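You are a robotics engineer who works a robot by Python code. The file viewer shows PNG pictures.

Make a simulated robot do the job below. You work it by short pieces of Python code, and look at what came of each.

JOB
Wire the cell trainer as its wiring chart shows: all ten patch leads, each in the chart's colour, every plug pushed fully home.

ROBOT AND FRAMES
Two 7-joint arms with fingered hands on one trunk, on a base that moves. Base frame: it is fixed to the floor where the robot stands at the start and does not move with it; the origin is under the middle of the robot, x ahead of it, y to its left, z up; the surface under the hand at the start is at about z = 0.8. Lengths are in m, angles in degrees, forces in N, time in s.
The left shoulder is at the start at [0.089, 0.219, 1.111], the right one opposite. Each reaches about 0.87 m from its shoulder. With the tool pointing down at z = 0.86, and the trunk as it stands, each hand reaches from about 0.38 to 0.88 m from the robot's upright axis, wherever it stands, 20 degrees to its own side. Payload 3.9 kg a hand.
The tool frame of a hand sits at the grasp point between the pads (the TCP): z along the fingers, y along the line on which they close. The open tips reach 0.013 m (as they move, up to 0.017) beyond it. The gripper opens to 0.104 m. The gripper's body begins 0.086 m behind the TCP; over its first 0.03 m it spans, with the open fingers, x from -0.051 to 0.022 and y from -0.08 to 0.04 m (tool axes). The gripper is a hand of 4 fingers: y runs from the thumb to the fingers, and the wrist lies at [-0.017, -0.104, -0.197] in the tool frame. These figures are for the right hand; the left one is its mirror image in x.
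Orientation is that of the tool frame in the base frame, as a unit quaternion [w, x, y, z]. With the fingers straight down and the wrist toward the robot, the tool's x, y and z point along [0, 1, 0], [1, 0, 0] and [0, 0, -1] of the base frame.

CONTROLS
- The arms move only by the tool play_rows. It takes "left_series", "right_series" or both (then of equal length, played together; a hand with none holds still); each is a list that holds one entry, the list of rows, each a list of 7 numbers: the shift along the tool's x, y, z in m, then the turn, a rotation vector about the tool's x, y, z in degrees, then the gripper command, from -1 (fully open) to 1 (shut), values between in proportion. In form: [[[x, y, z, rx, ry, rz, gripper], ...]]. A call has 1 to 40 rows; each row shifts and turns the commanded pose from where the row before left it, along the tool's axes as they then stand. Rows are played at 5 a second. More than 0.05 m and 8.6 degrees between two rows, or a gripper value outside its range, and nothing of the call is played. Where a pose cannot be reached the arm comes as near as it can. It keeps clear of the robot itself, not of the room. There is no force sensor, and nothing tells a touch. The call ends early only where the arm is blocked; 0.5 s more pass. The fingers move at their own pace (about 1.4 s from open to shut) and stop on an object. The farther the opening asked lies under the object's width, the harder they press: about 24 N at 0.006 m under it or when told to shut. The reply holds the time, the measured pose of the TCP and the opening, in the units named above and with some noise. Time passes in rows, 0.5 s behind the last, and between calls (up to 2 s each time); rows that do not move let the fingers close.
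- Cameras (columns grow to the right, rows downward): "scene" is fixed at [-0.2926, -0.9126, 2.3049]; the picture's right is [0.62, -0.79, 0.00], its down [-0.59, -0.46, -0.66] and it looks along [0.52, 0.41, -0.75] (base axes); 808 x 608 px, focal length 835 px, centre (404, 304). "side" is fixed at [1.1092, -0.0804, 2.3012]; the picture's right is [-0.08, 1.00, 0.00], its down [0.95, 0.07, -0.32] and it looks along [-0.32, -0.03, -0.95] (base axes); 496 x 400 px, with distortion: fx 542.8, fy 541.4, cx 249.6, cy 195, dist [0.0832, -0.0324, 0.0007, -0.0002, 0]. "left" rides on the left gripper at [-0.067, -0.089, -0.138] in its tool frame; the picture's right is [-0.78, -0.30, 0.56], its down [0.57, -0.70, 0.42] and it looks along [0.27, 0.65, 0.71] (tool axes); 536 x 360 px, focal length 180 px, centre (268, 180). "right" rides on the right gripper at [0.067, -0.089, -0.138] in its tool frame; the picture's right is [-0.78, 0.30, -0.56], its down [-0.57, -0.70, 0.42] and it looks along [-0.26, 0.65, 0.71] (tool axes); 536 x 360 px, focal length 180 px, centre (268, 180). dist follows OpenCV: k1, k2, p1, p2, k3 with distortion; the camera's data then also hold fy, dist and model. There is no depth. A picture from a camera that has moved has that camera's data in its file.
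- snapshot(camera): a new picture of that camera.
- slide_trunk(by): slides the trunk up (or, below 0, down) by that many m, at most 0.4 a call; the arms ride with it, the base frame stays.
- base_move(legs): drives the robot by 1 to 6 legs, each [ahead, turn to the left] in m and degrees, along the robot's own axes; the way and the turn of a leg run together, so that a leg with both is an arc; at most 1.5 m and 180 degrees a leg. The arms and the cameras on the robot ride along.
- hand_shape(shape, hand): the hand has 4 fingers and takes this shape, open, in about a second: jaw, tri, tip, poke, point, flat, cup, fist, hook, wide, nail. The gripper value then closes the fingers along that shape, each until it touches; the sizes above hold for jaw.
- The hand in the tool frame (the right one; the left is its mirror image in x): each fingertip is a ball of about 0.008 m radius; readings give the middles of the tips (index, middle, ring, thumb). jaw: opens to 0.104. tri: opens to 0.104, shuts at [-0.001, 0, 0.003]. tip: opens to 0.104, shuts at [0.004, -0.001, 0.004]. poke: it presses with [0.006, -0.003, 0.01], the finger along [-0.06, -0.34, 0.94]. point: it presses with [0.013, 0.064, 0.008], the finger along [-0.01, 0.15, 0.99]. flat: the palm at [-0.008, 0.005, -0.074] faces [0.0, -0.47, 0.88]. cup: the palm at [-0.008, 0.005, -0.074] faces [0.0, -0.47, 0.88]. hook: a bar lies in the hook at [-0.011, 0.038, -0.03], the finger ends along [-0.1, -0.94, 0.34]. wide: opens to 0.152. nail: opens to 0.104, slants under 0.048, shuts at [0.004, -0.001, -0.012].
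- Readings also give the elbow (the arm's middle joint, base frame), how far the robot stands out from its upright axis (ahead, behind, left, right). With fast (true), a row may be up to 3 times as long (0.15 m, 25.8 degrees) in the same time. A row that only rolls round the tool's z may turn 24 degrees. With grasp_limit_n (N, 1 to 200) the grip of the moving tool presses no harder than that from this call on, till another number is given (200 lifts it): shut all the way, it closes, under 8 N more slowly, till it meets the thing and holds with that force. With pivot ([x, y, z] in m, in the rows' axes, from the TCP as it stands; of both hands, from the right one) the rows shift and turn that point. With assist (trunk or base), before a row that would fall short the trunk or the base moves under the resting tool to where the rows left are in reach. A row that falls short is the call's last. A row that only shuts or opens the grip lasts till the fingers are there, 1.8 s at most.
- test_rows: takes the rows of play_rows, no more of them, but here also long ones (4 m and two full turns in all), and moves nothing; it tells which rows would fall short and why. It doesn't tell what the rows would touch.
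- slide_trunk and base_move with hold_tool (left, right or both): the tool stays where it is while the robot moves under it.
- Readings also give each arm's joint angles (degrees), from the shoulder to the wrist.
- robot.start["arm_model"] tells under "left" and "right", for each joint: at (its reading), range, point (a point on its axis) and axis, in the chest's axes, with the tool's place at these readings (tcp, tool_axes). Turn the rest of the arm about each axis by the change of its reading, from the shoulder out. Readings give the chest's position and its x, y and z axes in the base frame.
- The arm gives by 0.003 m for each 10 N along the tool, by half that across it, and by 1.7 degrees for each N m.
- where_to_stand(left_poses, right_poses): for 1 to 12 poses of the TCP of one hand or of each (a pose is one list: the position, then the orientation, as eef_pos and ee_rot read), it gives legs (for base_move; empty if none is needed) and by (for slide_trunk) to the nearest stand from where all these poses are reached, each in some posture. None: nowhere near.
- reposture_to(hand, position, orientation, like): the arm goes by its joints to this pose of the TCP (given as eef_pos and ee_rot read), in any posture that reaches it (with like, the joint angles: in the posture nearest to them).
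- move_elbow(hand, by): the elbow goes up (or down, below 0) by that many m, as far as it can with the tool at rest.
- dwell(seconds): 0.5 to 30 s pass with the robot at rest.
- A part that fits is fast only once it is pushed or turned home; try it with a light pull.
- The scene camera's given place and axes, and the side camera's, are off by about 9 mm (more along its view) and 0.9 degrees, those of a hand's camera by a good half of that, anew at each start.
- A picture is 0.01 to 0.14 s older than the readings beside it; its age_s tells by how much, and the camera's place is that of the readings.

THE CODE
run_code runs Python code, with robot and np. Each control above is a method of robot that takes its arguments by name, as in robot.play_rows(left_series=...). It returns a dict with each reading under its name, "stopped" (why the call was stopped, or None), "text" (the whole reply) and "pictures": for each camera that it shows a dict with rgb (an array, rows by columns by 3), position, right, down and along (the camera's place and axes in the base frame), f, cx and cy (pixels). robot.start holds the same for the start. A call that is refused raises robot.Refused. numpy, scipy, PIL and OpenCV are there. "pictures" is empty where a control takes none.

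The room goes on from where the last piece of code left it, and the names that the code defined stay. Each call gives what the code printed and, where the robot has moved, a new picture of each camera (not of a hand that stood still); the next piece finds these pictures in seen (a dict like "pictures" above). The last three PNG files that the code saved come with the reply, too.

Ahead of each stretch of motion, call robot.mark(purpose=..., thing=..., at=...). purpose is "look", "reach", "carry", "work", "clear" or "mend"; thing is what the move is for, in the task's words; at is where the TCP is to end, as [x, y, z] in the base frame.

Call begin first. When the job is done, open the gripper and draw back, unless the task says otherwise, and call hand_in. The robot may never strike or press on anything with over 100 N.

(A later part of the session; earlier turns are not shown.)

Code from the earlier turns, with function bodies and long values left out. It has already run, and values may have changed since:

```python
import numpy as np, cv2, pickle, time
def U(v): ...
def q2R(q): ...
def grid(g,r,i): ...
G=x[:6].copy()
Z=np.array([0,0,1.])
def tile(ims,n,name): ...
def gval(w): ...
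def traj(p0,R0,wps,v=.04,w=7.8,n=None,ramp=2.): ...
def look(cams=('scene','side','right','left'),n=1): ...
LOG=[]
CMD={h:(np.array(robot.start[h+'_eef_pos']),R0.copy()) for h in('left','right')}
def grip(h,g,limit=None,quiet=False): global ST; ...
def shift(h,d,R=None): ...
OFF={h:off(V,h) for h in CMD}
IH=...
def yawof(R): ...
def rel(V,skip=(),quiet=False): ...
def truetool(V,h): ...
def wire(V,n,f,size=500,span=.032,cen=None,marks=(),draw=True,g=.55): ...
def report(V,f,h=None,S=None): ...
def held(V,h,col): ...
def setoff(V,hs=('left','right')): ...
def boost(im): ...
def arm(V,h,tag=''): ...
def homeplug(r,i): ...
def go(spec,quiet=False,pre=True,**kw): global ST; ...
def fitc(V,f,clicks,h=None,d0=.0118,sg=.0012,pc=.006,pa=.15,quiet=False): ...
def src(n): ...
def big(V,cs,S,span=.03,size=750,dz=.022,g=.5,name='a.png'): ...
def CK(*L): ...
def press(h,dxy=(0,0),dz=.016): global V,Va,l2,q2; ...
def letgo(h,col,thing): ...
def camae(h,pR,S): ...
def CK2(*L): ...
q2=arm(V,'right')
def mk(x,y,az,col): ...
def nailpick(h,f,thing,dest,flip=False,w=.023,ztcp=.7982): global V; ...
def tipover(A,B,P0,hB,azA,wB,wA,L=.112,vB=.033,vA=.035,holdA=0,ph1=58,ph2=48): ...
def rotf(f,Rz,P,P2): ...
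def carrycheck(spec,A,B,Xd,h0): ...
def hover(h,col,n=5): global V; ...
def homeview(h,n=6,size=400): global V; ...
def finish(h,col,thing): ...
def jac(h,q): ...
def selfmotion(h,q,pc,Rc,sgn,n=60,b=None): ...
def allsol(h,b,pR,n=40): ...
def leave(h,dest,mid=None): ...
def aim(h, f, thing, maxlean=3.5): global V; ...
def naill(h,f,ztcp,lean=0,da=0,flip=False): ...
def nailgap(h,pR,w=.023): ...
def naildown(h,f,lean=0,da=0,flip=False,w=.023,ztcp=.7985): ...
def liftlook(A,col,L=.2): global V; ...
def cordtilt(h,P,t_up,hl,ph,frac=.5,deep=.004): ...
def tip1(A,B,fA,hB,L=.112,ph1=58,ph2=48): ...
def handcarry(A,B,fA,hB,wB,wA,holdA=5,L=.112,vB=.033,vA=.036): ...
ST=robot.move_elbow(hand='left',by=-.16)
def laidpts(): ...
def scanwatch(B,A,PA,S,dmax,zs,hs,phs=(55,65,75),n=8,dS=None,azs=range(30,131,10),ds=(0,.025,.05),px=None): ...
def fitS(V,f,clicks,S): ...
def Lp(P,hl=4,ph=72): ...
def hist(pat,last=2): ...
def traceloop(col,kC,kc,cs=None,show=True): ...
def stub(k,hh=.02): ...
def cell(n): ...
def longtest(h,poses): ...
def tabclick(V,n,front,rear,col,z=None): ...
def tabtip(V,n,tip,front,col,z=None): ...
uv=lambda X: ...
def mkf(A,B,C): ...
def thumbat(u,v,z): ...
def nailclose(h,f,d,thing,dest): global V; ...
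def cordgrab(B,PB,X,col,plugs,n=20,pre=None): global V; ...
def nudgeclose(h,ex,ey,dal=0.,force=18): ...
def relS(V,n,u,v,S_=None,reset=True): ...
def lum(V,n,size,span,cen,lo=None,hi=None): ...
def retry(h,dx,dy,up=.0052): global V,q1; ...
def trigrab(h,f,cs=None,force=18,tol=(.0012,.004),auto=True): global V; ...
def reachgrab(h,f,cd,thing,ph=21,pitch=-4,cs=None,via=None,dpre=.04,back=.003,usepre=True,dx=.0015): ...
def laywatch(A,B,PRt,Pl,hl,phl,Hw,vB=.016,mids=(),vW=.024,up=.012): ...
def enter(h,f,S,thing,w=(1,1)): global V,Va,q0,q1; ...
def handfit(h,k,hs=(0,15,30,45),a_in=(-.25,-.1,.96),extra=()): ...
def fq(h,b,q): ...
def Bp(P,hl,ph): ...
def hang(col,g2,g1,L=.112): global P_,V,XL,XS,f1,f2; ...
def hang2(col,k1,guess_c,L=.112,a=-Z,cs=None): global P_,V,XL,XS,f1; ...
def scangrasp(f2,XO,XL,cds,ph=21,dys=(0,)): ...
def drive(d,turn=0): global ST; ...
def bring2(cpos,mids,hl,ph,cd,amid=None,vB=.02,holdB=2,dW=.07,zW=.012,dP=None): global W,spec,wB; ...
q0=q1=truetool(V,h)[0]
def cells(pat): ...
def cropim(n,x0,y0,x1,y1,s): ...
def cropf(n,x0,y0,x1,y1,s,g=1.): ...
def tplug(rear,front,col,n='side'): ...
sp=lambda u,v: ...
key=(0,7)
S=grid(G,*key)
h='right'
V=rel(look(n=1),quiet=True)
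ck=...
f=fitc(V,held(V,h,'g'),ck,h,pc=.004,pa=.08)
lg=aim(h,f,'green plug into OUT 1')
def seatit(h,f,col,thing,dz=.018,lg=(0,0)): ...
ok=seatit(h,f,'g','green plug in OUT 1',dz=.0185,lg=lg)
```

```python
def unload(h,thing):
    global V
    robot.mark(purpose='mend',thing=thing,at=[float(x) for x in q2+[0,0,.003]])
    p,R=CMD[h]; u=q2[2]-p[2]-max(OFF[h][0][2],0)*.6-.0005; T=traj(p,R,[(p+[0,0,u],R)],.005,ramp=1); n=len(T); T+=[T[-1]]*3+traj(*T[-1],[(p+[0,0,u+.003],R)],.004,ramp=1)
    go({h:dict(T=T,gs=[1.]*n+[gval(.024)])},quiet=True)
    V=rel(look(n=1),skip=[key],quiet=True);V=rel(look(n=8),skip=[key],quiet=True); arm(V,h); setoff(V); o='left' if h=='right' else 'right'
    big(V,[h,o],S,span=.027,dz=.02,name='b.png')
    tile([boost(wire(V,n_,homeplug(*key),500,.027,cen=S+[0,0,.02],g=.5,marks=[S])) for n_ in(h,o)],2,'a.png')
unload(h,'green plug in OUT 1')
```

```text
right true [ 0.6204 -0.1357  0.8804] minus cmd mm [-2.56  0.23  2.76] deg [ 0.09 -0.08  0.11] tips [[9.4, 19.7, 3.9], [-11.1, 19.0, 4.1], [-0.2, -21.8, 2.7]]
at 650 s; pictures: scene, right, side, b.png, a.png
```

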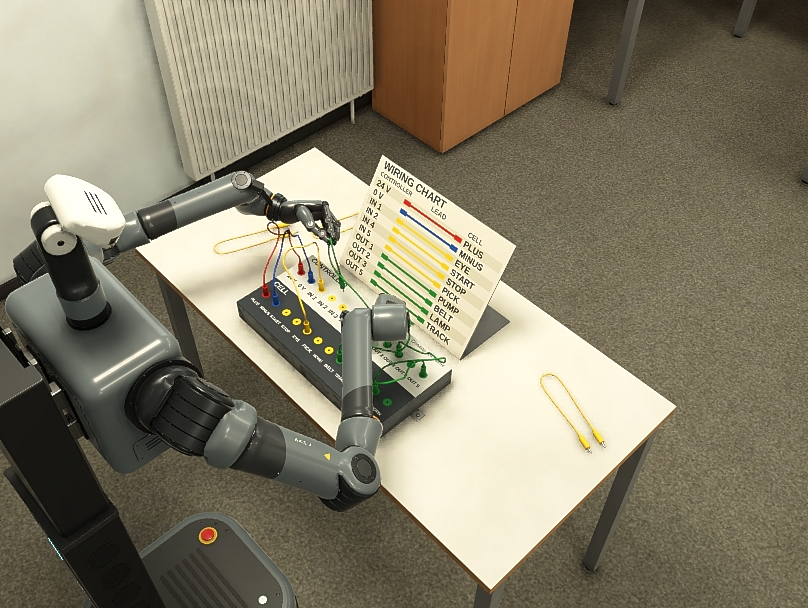

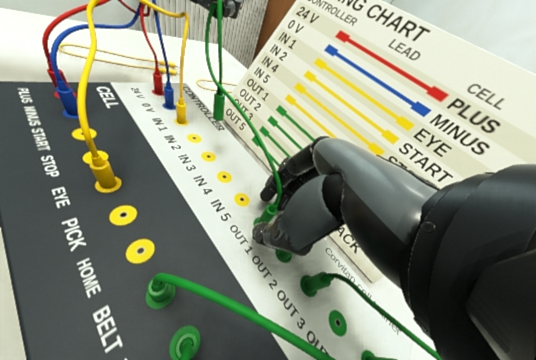

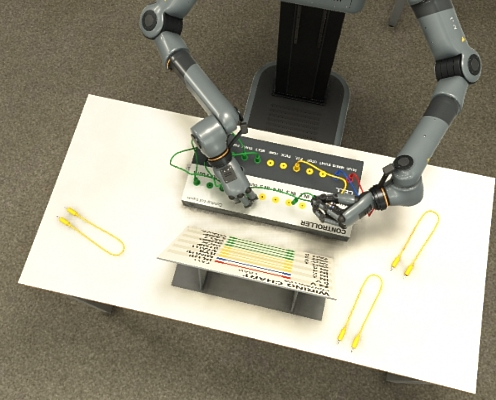

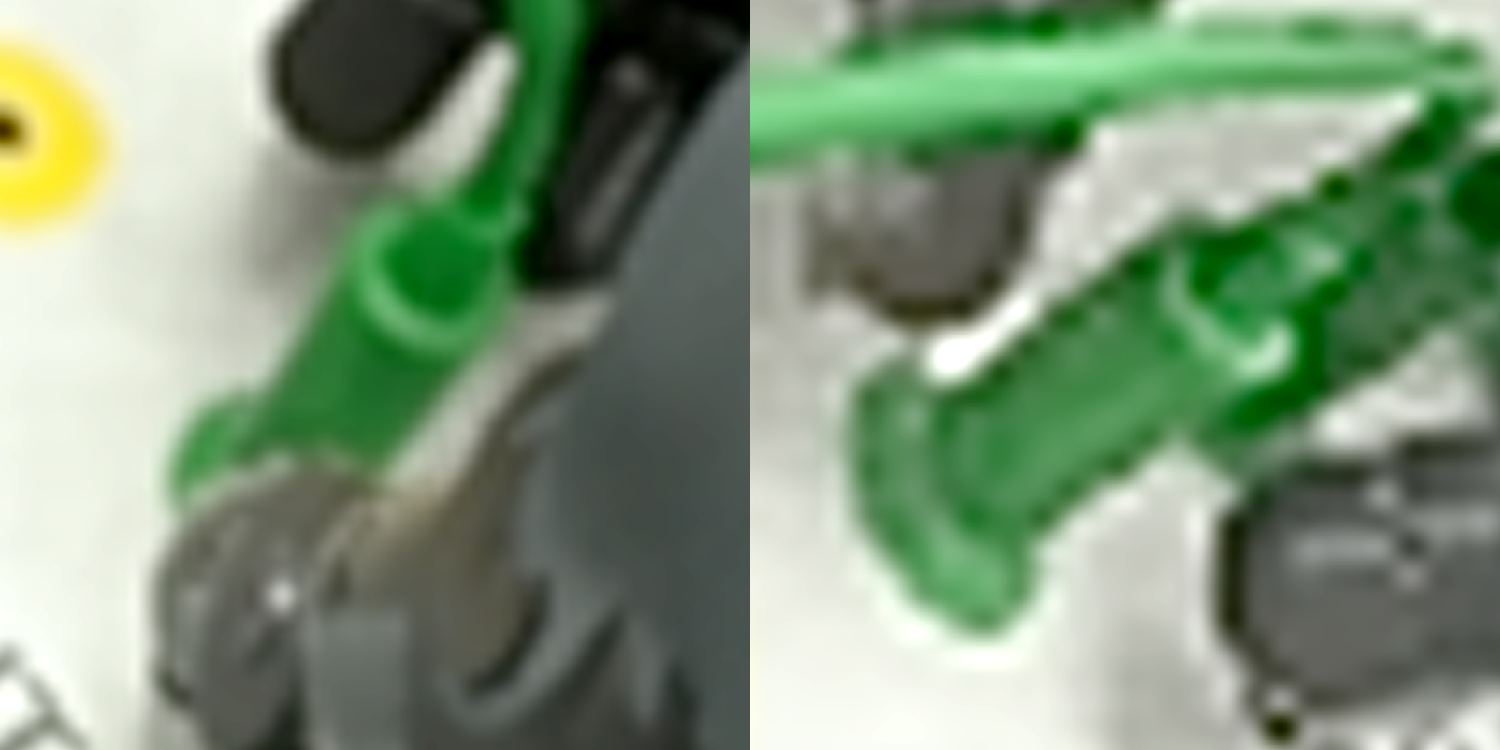

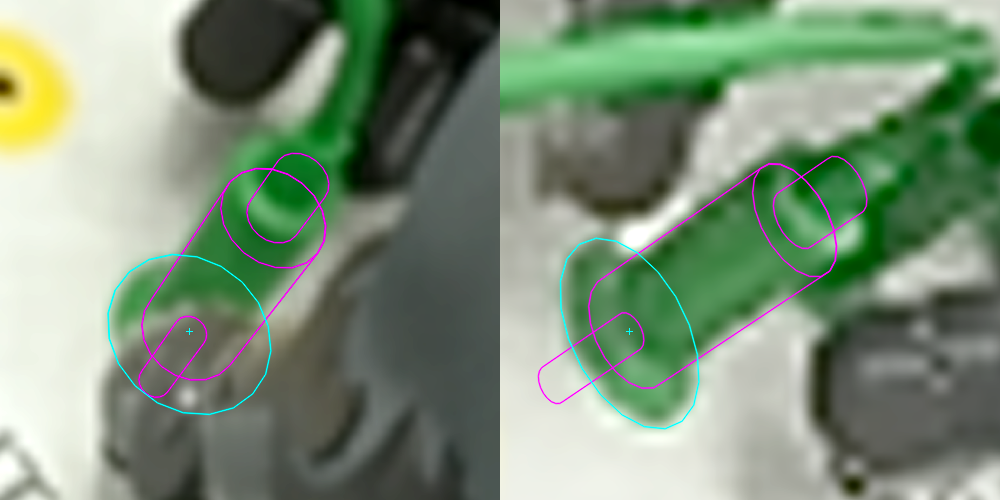

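```python
fs=fitS(V,f,CK(('right','ring',365,262,.4),('right','ring',392,315,.4),('right','ring',440,338,.4),('right','ring',490,305,.6),('right','ring',395,215,.6),('right','edge',290,340,.5),('right','edge',420,420,.5),
   ('left','ring',1175,285,.5),('left','ring',1210,340,.5),('left','ring',1265,358,.6),('left','edge',1060,300,.5),('left','edge',1100,475,.5),('left','fring',945,450,.7),('left','fring',1000,530,.7)),S); report(V,fs,h,S)
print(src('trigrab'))
```

```text
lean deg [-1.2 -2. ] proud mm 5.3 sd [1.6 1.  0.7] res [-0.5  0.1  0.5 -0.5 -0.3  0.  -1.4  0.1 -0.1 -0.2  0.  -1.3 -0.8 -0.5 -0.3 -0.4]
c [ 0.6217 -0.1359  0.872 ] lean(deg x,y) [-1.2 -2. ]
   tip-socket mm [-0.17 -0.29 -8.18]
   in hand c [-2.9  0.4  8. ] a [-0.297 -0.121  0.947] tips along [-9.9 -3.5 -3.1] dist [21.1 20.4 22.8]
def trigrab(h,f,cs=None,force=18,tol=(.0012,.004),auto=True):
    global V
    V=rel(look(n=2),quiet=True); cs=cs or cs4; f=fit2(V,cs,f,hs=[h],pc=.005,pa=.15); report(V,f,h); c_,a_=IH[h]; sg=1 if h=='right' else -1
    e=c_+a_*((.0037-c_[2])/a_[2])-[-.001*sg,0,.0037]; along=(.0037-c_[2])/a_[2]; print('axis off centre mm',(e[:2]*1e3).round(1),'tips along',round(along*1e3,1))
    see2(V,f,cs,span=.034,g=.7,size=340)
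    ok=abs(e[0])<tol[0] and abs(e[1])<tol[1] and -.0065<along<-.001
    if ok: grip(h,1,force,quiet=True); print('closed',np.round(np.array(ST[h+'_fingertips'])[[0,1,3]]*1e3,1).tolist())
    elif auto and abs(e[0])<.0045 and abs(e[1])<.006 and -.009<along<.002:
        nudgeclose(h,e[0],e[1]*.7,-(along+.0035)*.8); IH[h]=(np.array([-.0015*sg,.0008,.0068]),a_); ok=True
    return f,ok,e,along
at 650 s; pictures: none, as the robot has not moved
```

```python
def regrip(h,col,thing,d,proud=.0052):
    global V,q0,q1
    go({h:dict(wps=[shift(h,d)],n=2)},quiet=True)
    grip(h,1,18,quiet=True); tp=np.array(ST[h+'_fingertips'])[[0,1,3]]*1e3; print('closed',tp.round(1).tolist())
    V=rel(look(n=3),skip=[key],quiet=True); arm(V,h); q0=q1=truetool(V,h)[0]
    if tp[0,1]-tp[2,1]>16:
        robot.mark(purpose='work',thing=thing,at=[float(x) for x in q1-[0,0,.005]])
        press(h,(0,0),.0135); ex=q1[2]-proud; print('stop - expected',(q2[2]-ex)*1e3)
        if -.004<q2[2]-ex<.0016: return finish(h,col,thing)
        homeview(h)
    return False
print(regrip(h,'g','green plug in OUT 1',[0,0,-.0015]))
```

```text
closed [[7.2, 6.5, 4.0], [-10.7, 7.1, 4.3], [0.4, -15.0, 3.2]]
 right true [ 0.62   -0.135   0.8792] minus cmd mm [-2.96  0.91  3.  ] deg [ 0.03 -0.05  0.08] tips [[7.2, 6.5, 4.0], [-10.7, 7.1, 4.3], [0.4, -15.0, 3.2]]
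pressed: moved [-0.2 -0.4 -2.7] tcp z 0.8764 true-cmd [-3.1  0.5 13.8] tips [[6.2, 3.4, 2.3], [-11.2, 7.8, 2.9], [0.1, -11.2, 1.4]]
stop - expected 2.4767186964310683
False
at 653 s; pictures: scene, right, side, a.png
```

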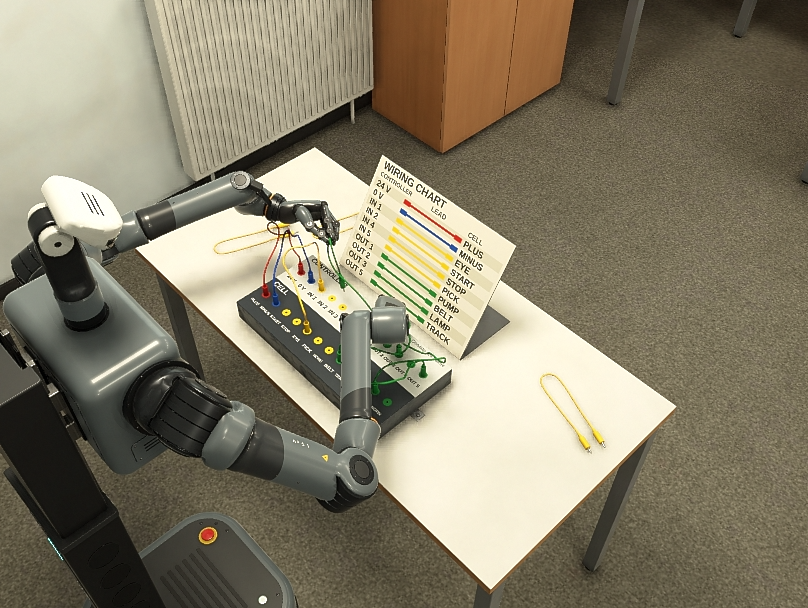

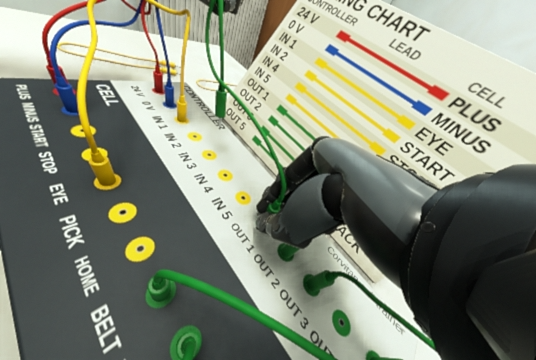

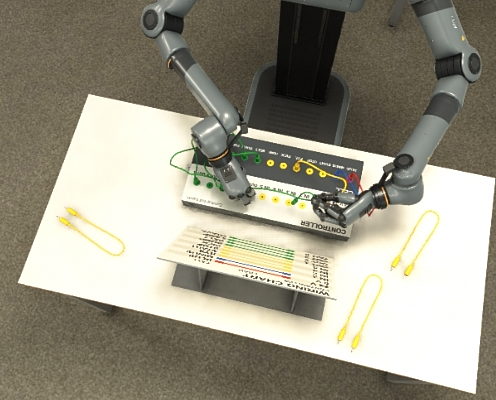

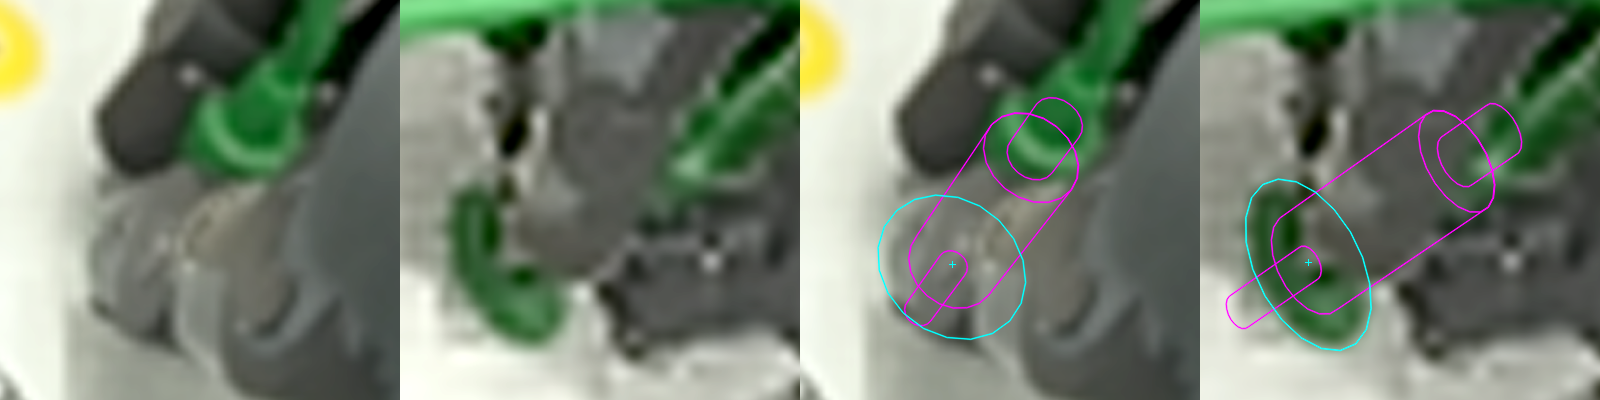

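```python
go({h:dict(wps=[shift(h,[-.0009,-.0015,.0015])],n=3)},quiet=True)
V=rel(look(n=3),skip=[key],quiet=True); qn=truetool(V,h)[0]; print('moved',((qn-q2)*1e3).round(1),'tcp z',qn[2].round(4),'true-cmd',((qn-CMD[h][0])*1e3).round(1),np.round(np.array(ST[h+'_fingertips'])[[0,1,3]]*1e3,1).tolist()); q2=qn
homeview(h)
```

```text
moved [-0.6 -0.7 -1.7] tcp z 0.8747 true-cmd [-2.8  1.3 10.5] [[6.9, 0.5, 2.3], [-11.2, 7.8, 2.9], [0.6, -10.9, 1.9]]
at 654 s; pictures: scene, side, a.png
```

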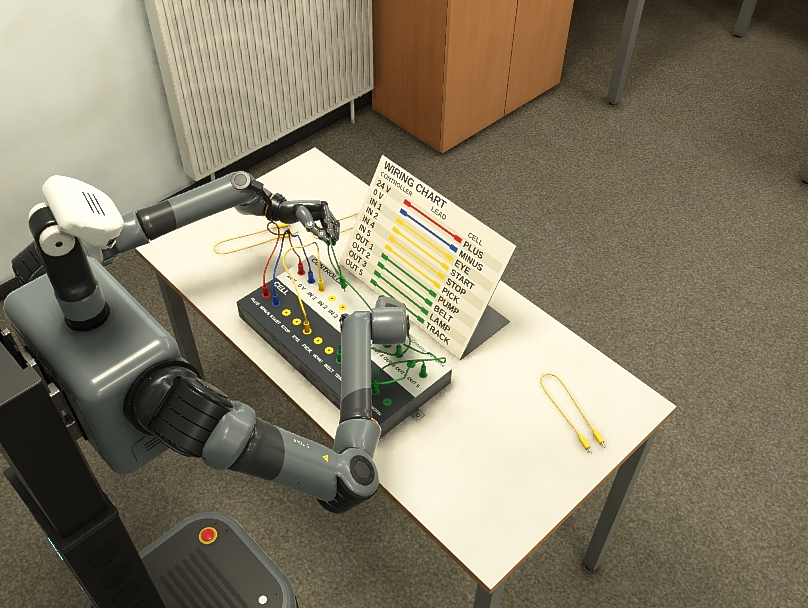

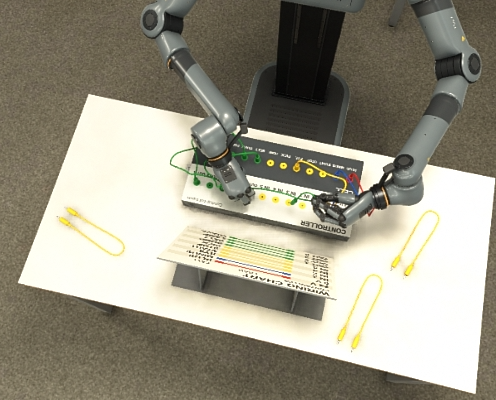

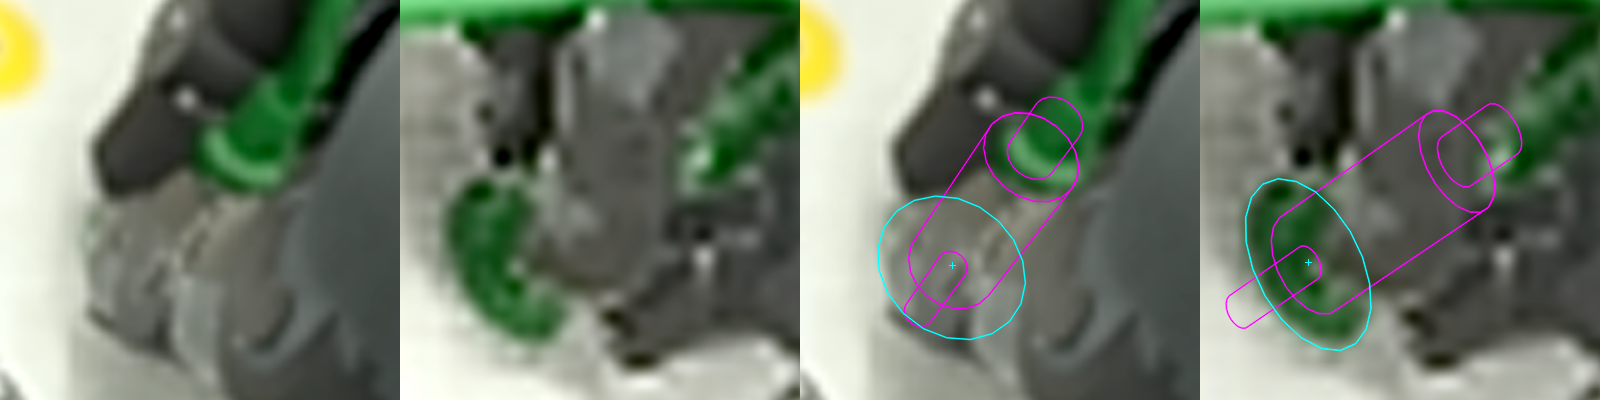

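```python
unload(h,'green plug in OUT 1')
```

```text
right true [ 0.6201 -0.1369  0.8781] minus cmd mm [-1.99  0.6   2.57] deg [ 0.11 -0.05  0.07] tips [[8.4, 20.5, 4.8], [-11.1, 19.4, 4.1], [0.0, -21.8, 2.6]]
at 656 s; pictures: scene, right, side, b.png, a.png
```

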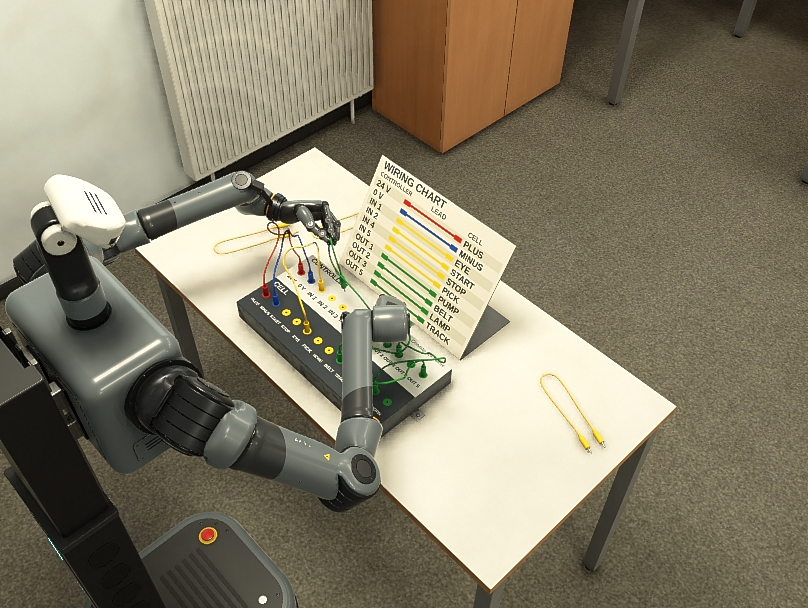

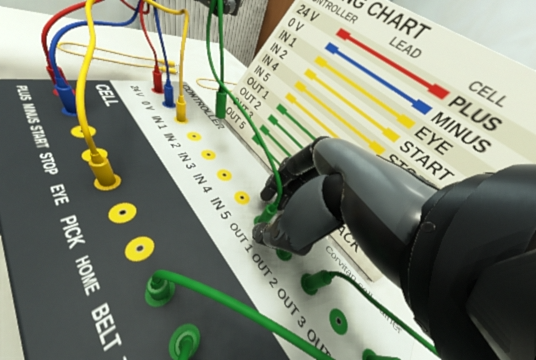

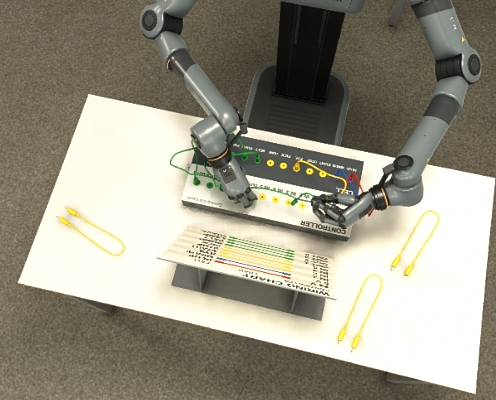

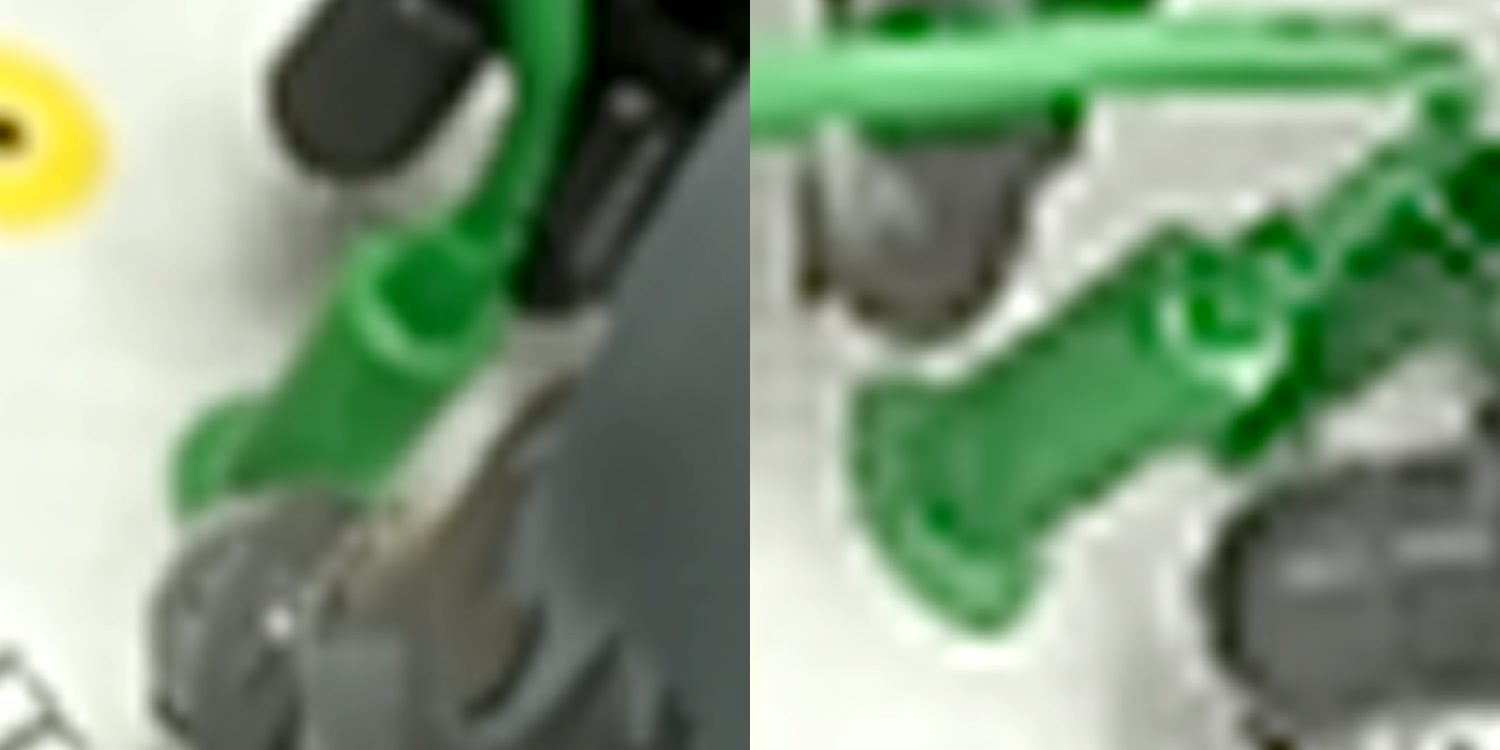

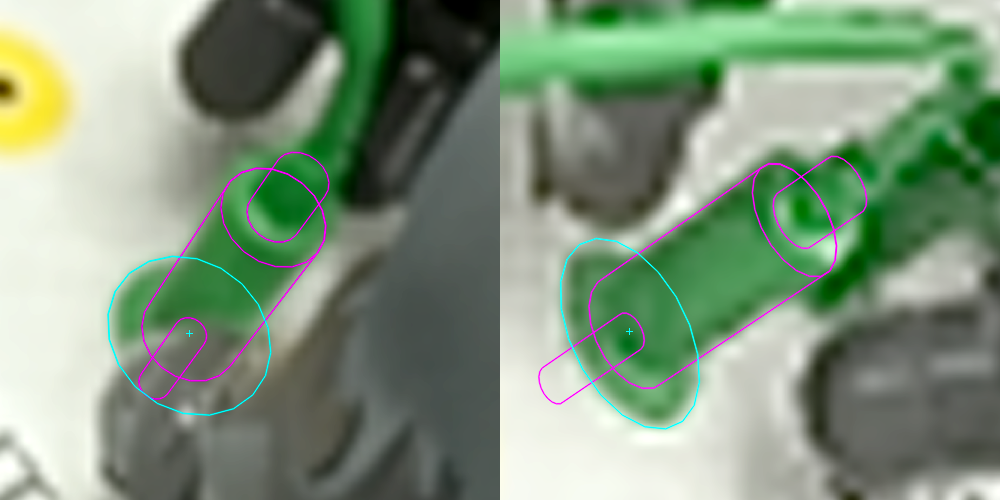

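```python
fs=fitS(V,f,CK(('right','ring',357,292,.4),('right','ring',382,340,.4),('right','ring',430,363,.4),('right','ring',480,330,.6),('right','ring',385,243,.6),('right','edge',285,355,.5),('right','edge',415,440,.5),
   ('left','ring',1165,300,.5),('left','ring',1195,355,.5),('left','ring',1245,375,.6),('left','edge',1060,312,.5),('left','edge',1100,485,.5)),S); report(V,fs,h,S)
c_,a_=IH[h]; u_=U(np.cross([0,1,0],a_)); t=np.array(ST[h+'_fingertips'])[[0,1,3]]; print('lateral: plug',(c_@u_*1e3).round(1),'tips',(t@u_*1e3).round(1))
for i,L in enumerate(LOG):
    p=np.array(L.get('right_eef_pos',[0,0,9]))
    if p[2]<.886 and p[2]>.86:
        R=q2R(L['right_ee_rot']); ds=[(np.linalg.norm((p-grid(G,r,j))[:2]),r,j) for r in(0,1) for j in range(12)]; d,r,j=min(ds)
        if d<.012: print(i,L['clock'],(r,j),((p-grid(G,r,j))*1e3).round(1),'hd',round(yawof(R)),'socket axis in tool',((R.T@(grid(G,r,j)-p+Z*(p[2]-G[2]-.004)))*1e3).round(1),(R.T@-Z).round(2),np.round(np.array(L['right_fingertips'])[[0,1,3]]*1e3,1).tolist())
```

```text
], [-0.1, -11.9, 2.5]]
62 145.1 (0, 11) [-2.1  1.1 21. ] hd 58 socket axis in tool [-2.7 -0.1  3.8] [-0.09 -0.09  0.99] [[7.5, 8.8, 2.9], [-11.2, 10.4, 4.0], [0.9, -16.8, 1.5]]
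79 205.3 (1, 10) [-2.4 -2.1 32.3] hd 20 socket axis in tool [0.3 2.4 4.5] [-0.2  -0.15  0.97] [[8.6, 10.5, 5.7], [-11.2, 6.7, 2.7], [-1.0, -9.7, 2.7]]
80 206.6 (1, 10) [-2.8 -0.7 21.4] hd 20 socket axis in tool [-1.2  2.2  4.3] [-0.2  -0.15  0.97] [[8.1, 9.3, 4.8], [-11.8, 5.0, 2.8], [-1.0, -9.7, 2.7]]
81 207.2 (1, 10) [-3.  -0.8 20.9] hd 20 socket axis in tool [-1.2  2.4  4.3] [-0.2  -0.16  0.97] [[8.1, 9.3, 4.8], [-11.8, 5.0, 2.8], [-1.0, -9.7, 2.7]]
82 208.2 (1, 10) [-2.3 -1.9 21.9] hd 20 socket axis in tool [0.1 2.2 4.5] [-0.2  -0.15  0.97] [[8.3, 10.2, 4.8], [-11.8, 5.0, 2.8], [-1.0, -9.7, 2.7]]
83 209.4 (1, 10) [-2.5  0.8 25.3] hd 20 socket axis in tool [-2.4  1.5  3.8] [-0.2  -0.15  0.97] [[9.4, 20.8, 4.1], [-10.3, 21.3, 4.6], [0.4, -21.7, 2.4]]
89 222.6 (0, 9) [-4.7 -0.3 31.9] hd 12 socket axis in tool [-1.5  4.1  4.4] [-0.19 -0.13  0.97] [[7.5, 1.5, 2.2], [-11.2, 10.4, 5.9], [2.8, -6.0, 1.7]]
90 223.1 (0, 9) [-3.4  0.1 30.6] hd 12 socket axis in tool [-1.6  2.7  4.2] [-0.19 -0.13  0.97] [[7.5, 1.5, 2.2], [-11.2, 10.4, 5.9], [2.8, -6.0, 1.7]]
91 223.8 (0, 9) [-3.5 -0.2 26.9] hd 12 socket axis in tool [-1.4  2.9  4.2] [-0.19 -0.13  0.97] [[7.5, 1.5, 2.2], [-11.2, 10.4, 5.9], [2.8, -6.0, 1.7]]
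92 225.7 (0, 9) [-3.1  0.8 25. ] hd 12 socket axis in tool [-2.2  2.2  4. ] [-0.19 -0.14  0.97] [[7.5, 1.5, 2.2], [-10.1, 9.2, 5.3], [3.3, -6.9, 2.2]]
93 228.8 (0, 9) [-4.1 -0.3 24.4] hd 12 socket axis in tool [-1.4  3.4  4.4] [-0.19 -0.15  0.97] [[7.0, 3.3, 2.9], [-10.1, 9.2, 5.3], [3.3, -6.9, 2.2]]
94 230.5 (0, 9) [-4.2 -0.7 22.3] hd 12 socket axis in tool [-1.1  3.7  4.4] [-0.19 -0.13  0.97] [[9.2, 21.1, 4.6], [-10.8, 20.4, 3.8], [0.5, -21.6, 3.7]]
95 231.1 (0, 9) [-2.3 -0.8 24.9] hd 12 socket axis in tool [-0.5  1.8  4.3] [-0.2  -0.13  0.97] [[9.2, 21.1, 4.6], [-10.8, 20.4, 3.8], [0.5, -21.6, 3.7]]
96 232.4 (0, 9) [-2.5 -0.4 24.7] hd 12 socket axis in tool [-1.   1.9  4.2] [-0.2  -0.13  0.97] [[6.9, 8.0, 5.3], [-11.3, 6.9, 3.8], [-1.0, -11.8, 3.7]]
97 233.7 (0, 9) [-1.5 -1.2 19.6] hd 12 socket axis in tool [0.  1.1 4.3] [-0.2  -0.13  0.97] [[6.6, 5.9, 4.6], [-11.5, 7.2, 2.6], [-0.9, -10.9, 3.3]]
98 234.3 (0, 9) [-2.8 -0.7 18. ] hd 12 socket axis in tool [-0.7  2.3  4.3] [-0.19 -0.14  0.97] [[6.6, 5.9, 4.6], [-11.5, 7.2, 2.6], [-0.9, -10.9, 3.3]]
99 235.4 (0, 9) [-3.4 -0.5 20.2] hd 12 socket axis in tool [-1.1  2.9  4.3] [-0.2  -0.13  0.97] [[6.6, 5.9, 4.6], [-11.5, 7.2, 2.6], [-0.9, -10.9, 3.3]]
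100 237.0 (0, 9) [-2.1 -0.5 23. ] hd 12 socket axis in tool [-0.8  1.6  4.2] [-0.2  -0.13  0.97] [[9.5, 21.1, 3.5], [-11.2, 20.5, 4.5], [-0.4, -22.7, 2.2]]
118 302.0 (1, 0) [-2.6 -0.3 22. ] hd 35 socket axis in tool [-2.1  1.7  4. ] [-0.19 -0.14  0.97] [[8.1, 8.1, 4.8], [-11.2, 6.7, 2.5], [-2.1, -11.2, 2.7]]
119 303.8 (1, 0) [-3.  -0.4 24.5] hd 35 socket axis in tool [-2.2  2.2  4. ] [-0.19 -0.13  0.97] [[8.1, 8.1, 4.8], [-11.1, 5.8, 4.3], [-2.9, -12.1, 3.5]]
120 305.8 (1, 0) [-4.2 -0.6 24.7] hd 35 socket axis in tool [-2.8  3.2  4. ] [-0.19 -0.13  0.97] [[8.7, 21.1, 4.1], [-10.6, 20.5, 4.1], [0.4, -22.7, 2.9]]
128 331.9 (0, 0) [-2.3 -1.3 23.5] hd 25 socket axis in tool [-0.7  2.2  4.2] [-0.2  -0.12  0.97] [[7.0, 8.6, 5.6], [-11.1, 6.8, 2.5], [-0.2, -10.6, 2.4]]
129 333.1 (0, 0) [-3.5 -1.5 23.4] hd 25 socket axis in tool [-1.   3.4  4.3] [-0.2  -0.1   0.97] [[6.4, 9.7, 3.9], [-11.1, 6.8, 2.5], [0.1, -11.4, 3.3]]
130 334.8 (0, 0) [-2.2 -2.1 25.2] hd 25 socket axis in tool [0.  2.5 4.4] [-0.2  -0.1   0.97] [[9.4, 21.2, 3.8], [-10.8, 21.3, 3.5], [-0.3, -21.3, 3.3]]
146 387.8 (1, 1) [-2.9  1.7 29.5] hd 38 socket axis in tool [-3.9  0.7  3.4] [-0.19 -0.13  0.97] [[7.2, 6.0, 3.0], [-10.9, 7.6, 4.1], [1.4, -10.3, 1.6]]
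147 389.6 (1, 1) [-2.3  1.1 21.1] hd 38 socket axis in tool [-3.1  0.5  3.6] [-0.19 -0.15  0.97] [[7.4, 3.9, 1.8], [-10.5, 7.5, 4.1], [2.6, -9.8, 1.9]]
148 393.6 (1, 1) [-2.9  1.2 26.7] hd 38 socket axis in tool [-3.5  1.   3.6] [-0.19 -0.13  0.97] [[8.8, 21.1, 4.3], [-11.9, 21.2, 4.2], [-0.5, -22.0, 3.1]]
149 394.3 (1, 1) [-1.7 -0.9 24.7] hd 38 socket axis in tool [-1.2  1.3  4.1] [-0.19 -0.13  0.97] [[8.8, 21.1, 4.3], [-11.9, 21.2, 4.2], [-0.5, -22.0, 3.1]]
150 396.0 (1, 1) [-2.4 -0.5 25.3] hd 38 socket axis in tool [-1.9  1.6  4. ] [-0.19 -0.13  0.97] [[6.4, 8.6, 4.7], [-10.4, 6.6, 4.1], [0.7, -11.0, 2.2]]
151 397.1 (1, 1) [-2.4  0.3 20.3] hd 38 socket axis in tool [-2.5  1.1  3.8] [-0.19 -0.14  0.97] [[6.4, 8.6, 4.7], [-10.4, 6.6, 4.1], [0.7, -11.0, 2.2]]
152 397.9 (1, 1) [-2.6  0.1 20.7] hd 38 socket axis in tool [-2.5  1.4  3.8] [-0.19 -0.13  0.97] [[6.4, 8.6, 4.7], [-10.4, 6.6, 4.1], [0.7, -11.0, 2.2]]
153 399.2 (1, 1) [-1.7 -0.1 22.2] hd 38 socket axis in tool [-1.8  0.8  3.9] [-0.19 -0.13  0.97] [[8.8, 21.0, 4.1], [-10.7, 21.2, 3.8], [0.2, -21.6, 2.8]]
160 414.8 (0, 1) [-3.9 -3.2 22.4] hd 22 socket axis in tool [0.2 4.4 4.7] [-0.28 -0.1   0.95] [[8.0, 11.7, 4.8], [-10.7, 1.2, 3.2], [-0.1, -8.1, 1.6]]
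161 416.1 (0, 1) [-4.  -3.3 24.6] hd 22 socket axis in tool [0.2 4.6 4.7] [-0.28 -0.09  0.96] [[8.0, 11.7, 4.8], [-10.7, 2.0, 3.9], [-0.1, -8.1, 1.6]]
162 418.3 (0, 1) [-2.8 -2.4 26.6] hd 22 socket axis in tool [-0.1  3.1  4.4] [-0.28 -0.09  0.96] [[9.5, 21.6, 4.3], [-10.6, 21.4, 3.6], [-0.3, -21.7, 3.7]]
180 474.1 (1, 4) [-1.9 -1.3 32.4] hd 30 socket axis in tool [-0.8  1.9  4.2] [-0.22 -0.11  0.97] [[7.2, 8.0, 3.9], [-11.0, 6.4, 4.1], [0.2, -11.3, 2.2]]
181 475.5 (1, 4) [-2.6  0.6 29.8] hd 30 socket axis in tool [-2.7  1.5  3.7] [-0.22 -0.11  0.97] [[7.2, 8.0, 3.9], [-11.0, 6.4, 4.1], [0.2, -11.3, 2.2]]
182 476.9 (1, 4) [-2.6  0.6 18.5] hd 30 socket axis in tool [-2.7  1.5  3.7] [-0.22 -0.12  0.97] [[6.5, 6.9, 3.4], [-11.4, 7.3, 2.6], [0.2, -11.3, 2.2]]
183 477.6 (1, 4) [-3.8 -0.  19.1] hd 30 socket axis in tool [-2.8  2.9  3.8] [-0.22 -0.11  0.97] [[6.5, 6.9, 3.4], [-11.2, 7.8, 4.9], [-1.6, -11.4, 1.6]]
184 479.1 (1, 4) [-5.   0.6 22.1] hd 30 socket axis in tool [-3.9  3.6  3.6] [-0.22 -0.11  0.97] [[9.0, 20.0, 4.4], [-11.0, 20.8, 4.0], [0.6, -21.0, 2.9]]
191 493.7 (0, 2) [-1.4  0.1 32.5] hd 22 socket axis in tool [-1.8  0.9  3.7] [-0.29 -0.09  0.95] [[7.6, 6.6, 4.3], [-11.5, 6.8, 3.0], [0.1, -13.4, 2.5]]
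192 495.1 (0, 2) [-2.9  0.  20.9] hd 22 socket axis in tool [-2.3  2.3  3.7] [-0.29 -0.1   0.95] [[7.6, 6.6, 4.3], [-11.5, 6.8, 3.0], [0.8, -11.3, 2.9]]
193 496.7 (0, 2) [-2.6  1.1 22.7] hd 22 socket axis in tool [-3.1  1.6  3.4] [-0.29 -0.09  0.95] [[7.6, 6.6, 4.3], [-11.0, 6.4, 4.0], [-1.4, -11.5, 2.1]]
194 499.0 (0, 2) [-1.4  1.5 25.2] hd 22 socket axis in tool [-3.   0.4  3.3] [-0.29 -0.09  0.95] [[8.6, 21.3, 5.4], [-10.9, 20.4, 4.0], [0.4, -21.9, 2.6]]
243 645.5 (0, 7) [-3.7  1.2 30.5] hd 23 socket axis in tool [-3.6  2.6  3.4] [-0.27 -0.09  0.96] [[7.4, 7.0, 4.0], [-11.2, 6.5, 2.9], [-0.8, -12.2, 2.7]]
244 647.0 (0, 7) [-1.6  2.  23.5] hd 22 socket axis in tool [-3.5  0.3  3.2] [-0.27 -0.1   0.96] [[6.9, 5.1, 3.6], [-11.2, 6.5, 2.9], [-1.3, -11.6, 2.4]]
245 649.7 (0, 7) [-0.5  1.5 27.6] hd 22 socket axis in tool [-2.6 -0.5  3.4] [-0.27 -0.09  0.96] [[9.4, 19.7, 3.9], [-11.1, 19.0, 4.1], [-0.2, -21.8, 2.7]]
246 650.5 (0, 7) [-1.   1.1 25.6] hd 22 socket axis in tool [-2.5  0.1  3.5] [-0.27 -0.09  0.96] [[9.4, 19.7, 3.9], [-11.1, 19.0, 4.1], [-0.2, -21.8, 2.7]]
247 651.9 (0, 7) [-0.7  1.2 25.8] hd 22 socket axis in tool [-2.5 -0.2  3.5] [-0.27 -0.09  0.96] [[7.2, 6.5, 4.0], [-10.7, 7.1, 4.3], [0.4, -15.0, 3.2]]
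248 653.1 (0, 7) [-1.2 -0.6 23.5] hd 23 socket axis in tool [-1.1  0.9  4. ] [-0.27 -0.1   0.96] [[6.2, 3.4, 2.3], [-11.2, 7.8, 2.9], [0.1, -11.2, 1.4]]
249 653.9 (0, 7) [-1.9  0.9 21.8] hd 23 socket axis in tool [-2.7  1.   3.5] [-0.27 -0.1   0.96] [[6.9, 0.5, 2.3], [-11.2, 7.8, 2.9], [0.6, -10.9, 1.9]]
250 656.1 (0, 7) [-1.4 -1.6 25. ] hd 22 socket axis in tool [-0.3  1.5  4.2] [-0.27 -0.09  0.96] [[8.4, 20.5, 4.8], [-11.1, 19.4, 4.1], [0.0, -21.8, 2.6]]
at 656 s; pictures: none, as the robot has not moved
```

```python
report(V,fs,h,S)
def regrip(h,col,thing,d=None,proud=.0052,dz=.0135):
    global V,q0,q1
    if d is not None: go({h:dict(wps=[shift(h,d)],n=2)},quiet=True)
    grip(h,1,18,quiet=True); tp=np.array(ST[h+'_fingertips'])[[0,1,3]]*1e3; print('closed',tp.round(1).tolist())
    V=rel(look(n=3),skip=[key],quiet=True); arm(V,h); q0=q1=truetool(V,h)[0]
    if tp[0,1]-tp[2,1]>16:
        robot.mark(purpose='work',thing=thing,at=[float(x) for x in q1-[0,0,proud]])
        press(h,(0,0),dz); ex=q1[2]-proud; print('stop - expected',(q2[2]-ex)*1e3)
        if -.004<q2[2]-ex<.0008: return finish(h,col,thing)
        homeview(h)
    return False
print(regrip(h,'g','green plug in OUT 1',None,proud=.003,dz=.0115))
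```

```text
c [ 0.6214 -0.1363  0.8696] lean(deg x,y) [-0.5 -0.9]
   tip-socket mm [ -0.09  -0.16 -10.55]
   in hand c [-2.3  0.7  8.2] a [-0.285 -0.101  0.953] tips along [-8.4 -3.4 -3.8] dist [21.2 20.8 23. ]
closed [[7.1, 8.7, 5.6], [-10.8, 7.1, 3.8], [0.1, -12.9, 3.1]]
 right true [ 0.6196 -0.1369  0.8781] minus cmd mm [-2.49  0.54  2.52] deg [ 0.11 -0.03  0.1 ] tips [[7.1, 8.7, 5.6], [-10.8, 7.1, 3.8], [0.1, -12.9, 3.1]]
pressed: moved [ 0.3  0.2 -3.2] tcp z 0.8749 true-cmd [-2.2  0.8 10.8] tips [[6.8, 7.2, 4.4], [-11.2, 7.5, 2.8], [0.3, -12.0, 2.4]]
stop - expected -0.1857581849331602
pull: rose [-0.5 -0.4  1. ] true-cmd-off [-0.6 -0.2 -1.8]
True
at 662 s; pictures: scene, side, a.png
```

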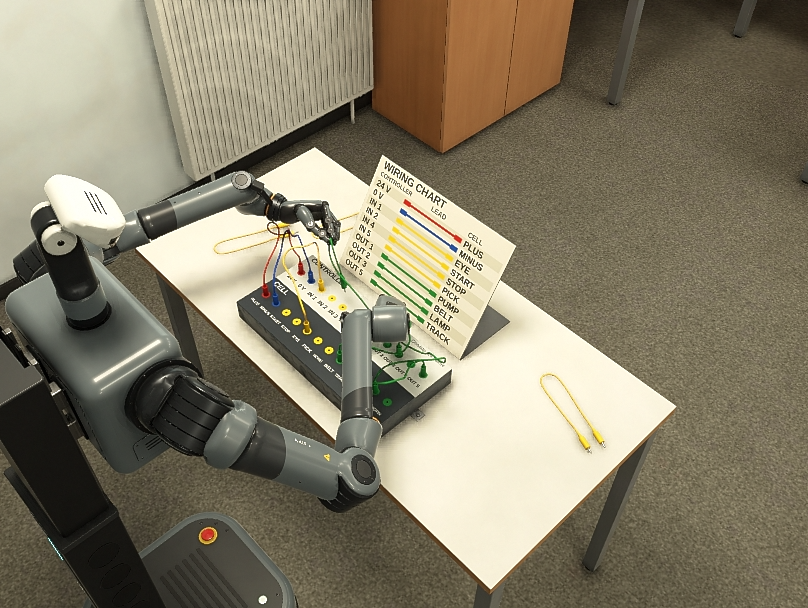

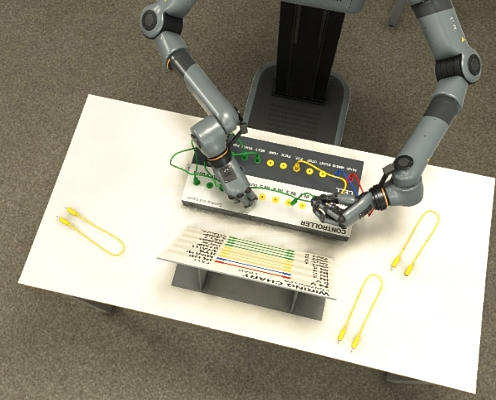

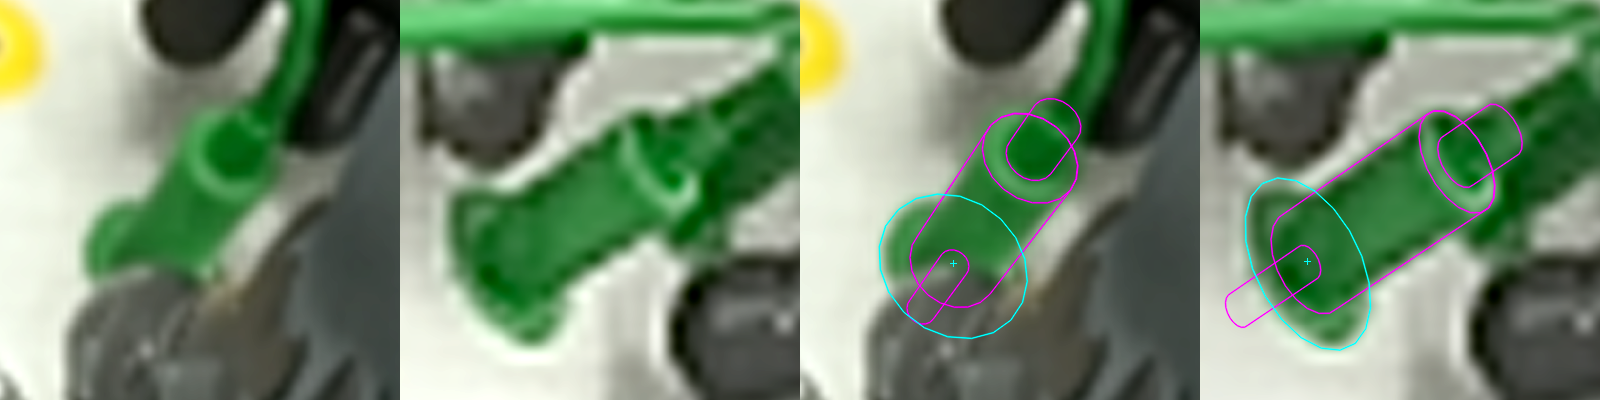

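```python
k1=(0,7); hang2('g',k1,dict(right=(222,100),left=(256,272),side=(296,199),scene=(342,283)))
key=(1,9); S=grid(G,*key); hm=homeplug(*k1); print(S)
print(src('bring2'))
```

```text
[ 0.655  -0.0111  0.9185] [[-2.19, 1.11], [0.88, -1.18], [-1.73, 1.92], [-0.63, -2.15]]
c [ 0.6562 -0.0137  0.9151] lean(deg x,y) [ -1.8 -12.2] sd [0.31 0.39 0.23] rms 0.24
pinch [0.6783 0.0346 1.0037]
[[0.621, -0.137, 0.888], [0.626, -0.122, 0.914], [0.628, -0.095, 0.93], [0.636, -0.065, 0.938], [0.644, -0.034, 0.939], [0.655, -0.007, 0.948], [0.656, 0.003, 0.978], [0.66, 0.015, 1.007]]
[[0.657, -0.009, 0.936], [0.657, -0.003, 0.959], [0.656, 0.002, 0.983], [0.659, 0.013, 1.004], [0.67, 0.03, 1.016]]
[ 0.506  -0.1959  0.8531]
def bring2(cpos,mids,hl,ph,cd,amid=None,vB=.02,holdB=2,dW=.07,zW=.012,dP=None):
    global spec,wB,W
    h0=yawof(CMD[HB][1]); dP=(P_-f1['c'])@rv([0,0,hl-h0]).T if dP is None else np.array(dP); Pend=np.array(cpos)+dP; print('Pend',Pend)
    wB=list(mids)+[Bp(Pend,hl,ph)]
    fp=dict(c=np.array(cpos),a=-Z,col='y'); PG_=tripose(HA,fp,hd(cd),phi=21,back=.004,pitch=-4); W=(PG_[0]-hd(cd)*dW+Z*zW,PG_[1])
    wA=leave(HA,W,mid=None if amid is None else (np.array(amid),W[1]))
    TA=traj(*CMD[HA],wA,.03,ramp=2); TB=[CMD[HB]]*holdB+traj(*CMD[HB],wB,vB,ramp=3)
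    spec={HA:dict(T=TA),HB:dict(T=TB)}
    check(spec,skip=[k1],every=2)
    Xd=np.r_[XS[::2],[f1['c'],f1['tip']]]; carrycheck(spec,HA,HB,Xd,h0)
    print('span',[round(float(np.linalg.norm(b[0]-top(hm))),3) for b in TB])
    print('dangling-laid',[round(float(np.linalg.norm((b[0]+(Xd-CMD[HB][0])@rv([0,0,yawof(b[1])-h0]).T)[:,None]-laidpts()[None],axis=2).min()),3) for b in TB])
at 662 s; pictures: a.png
```

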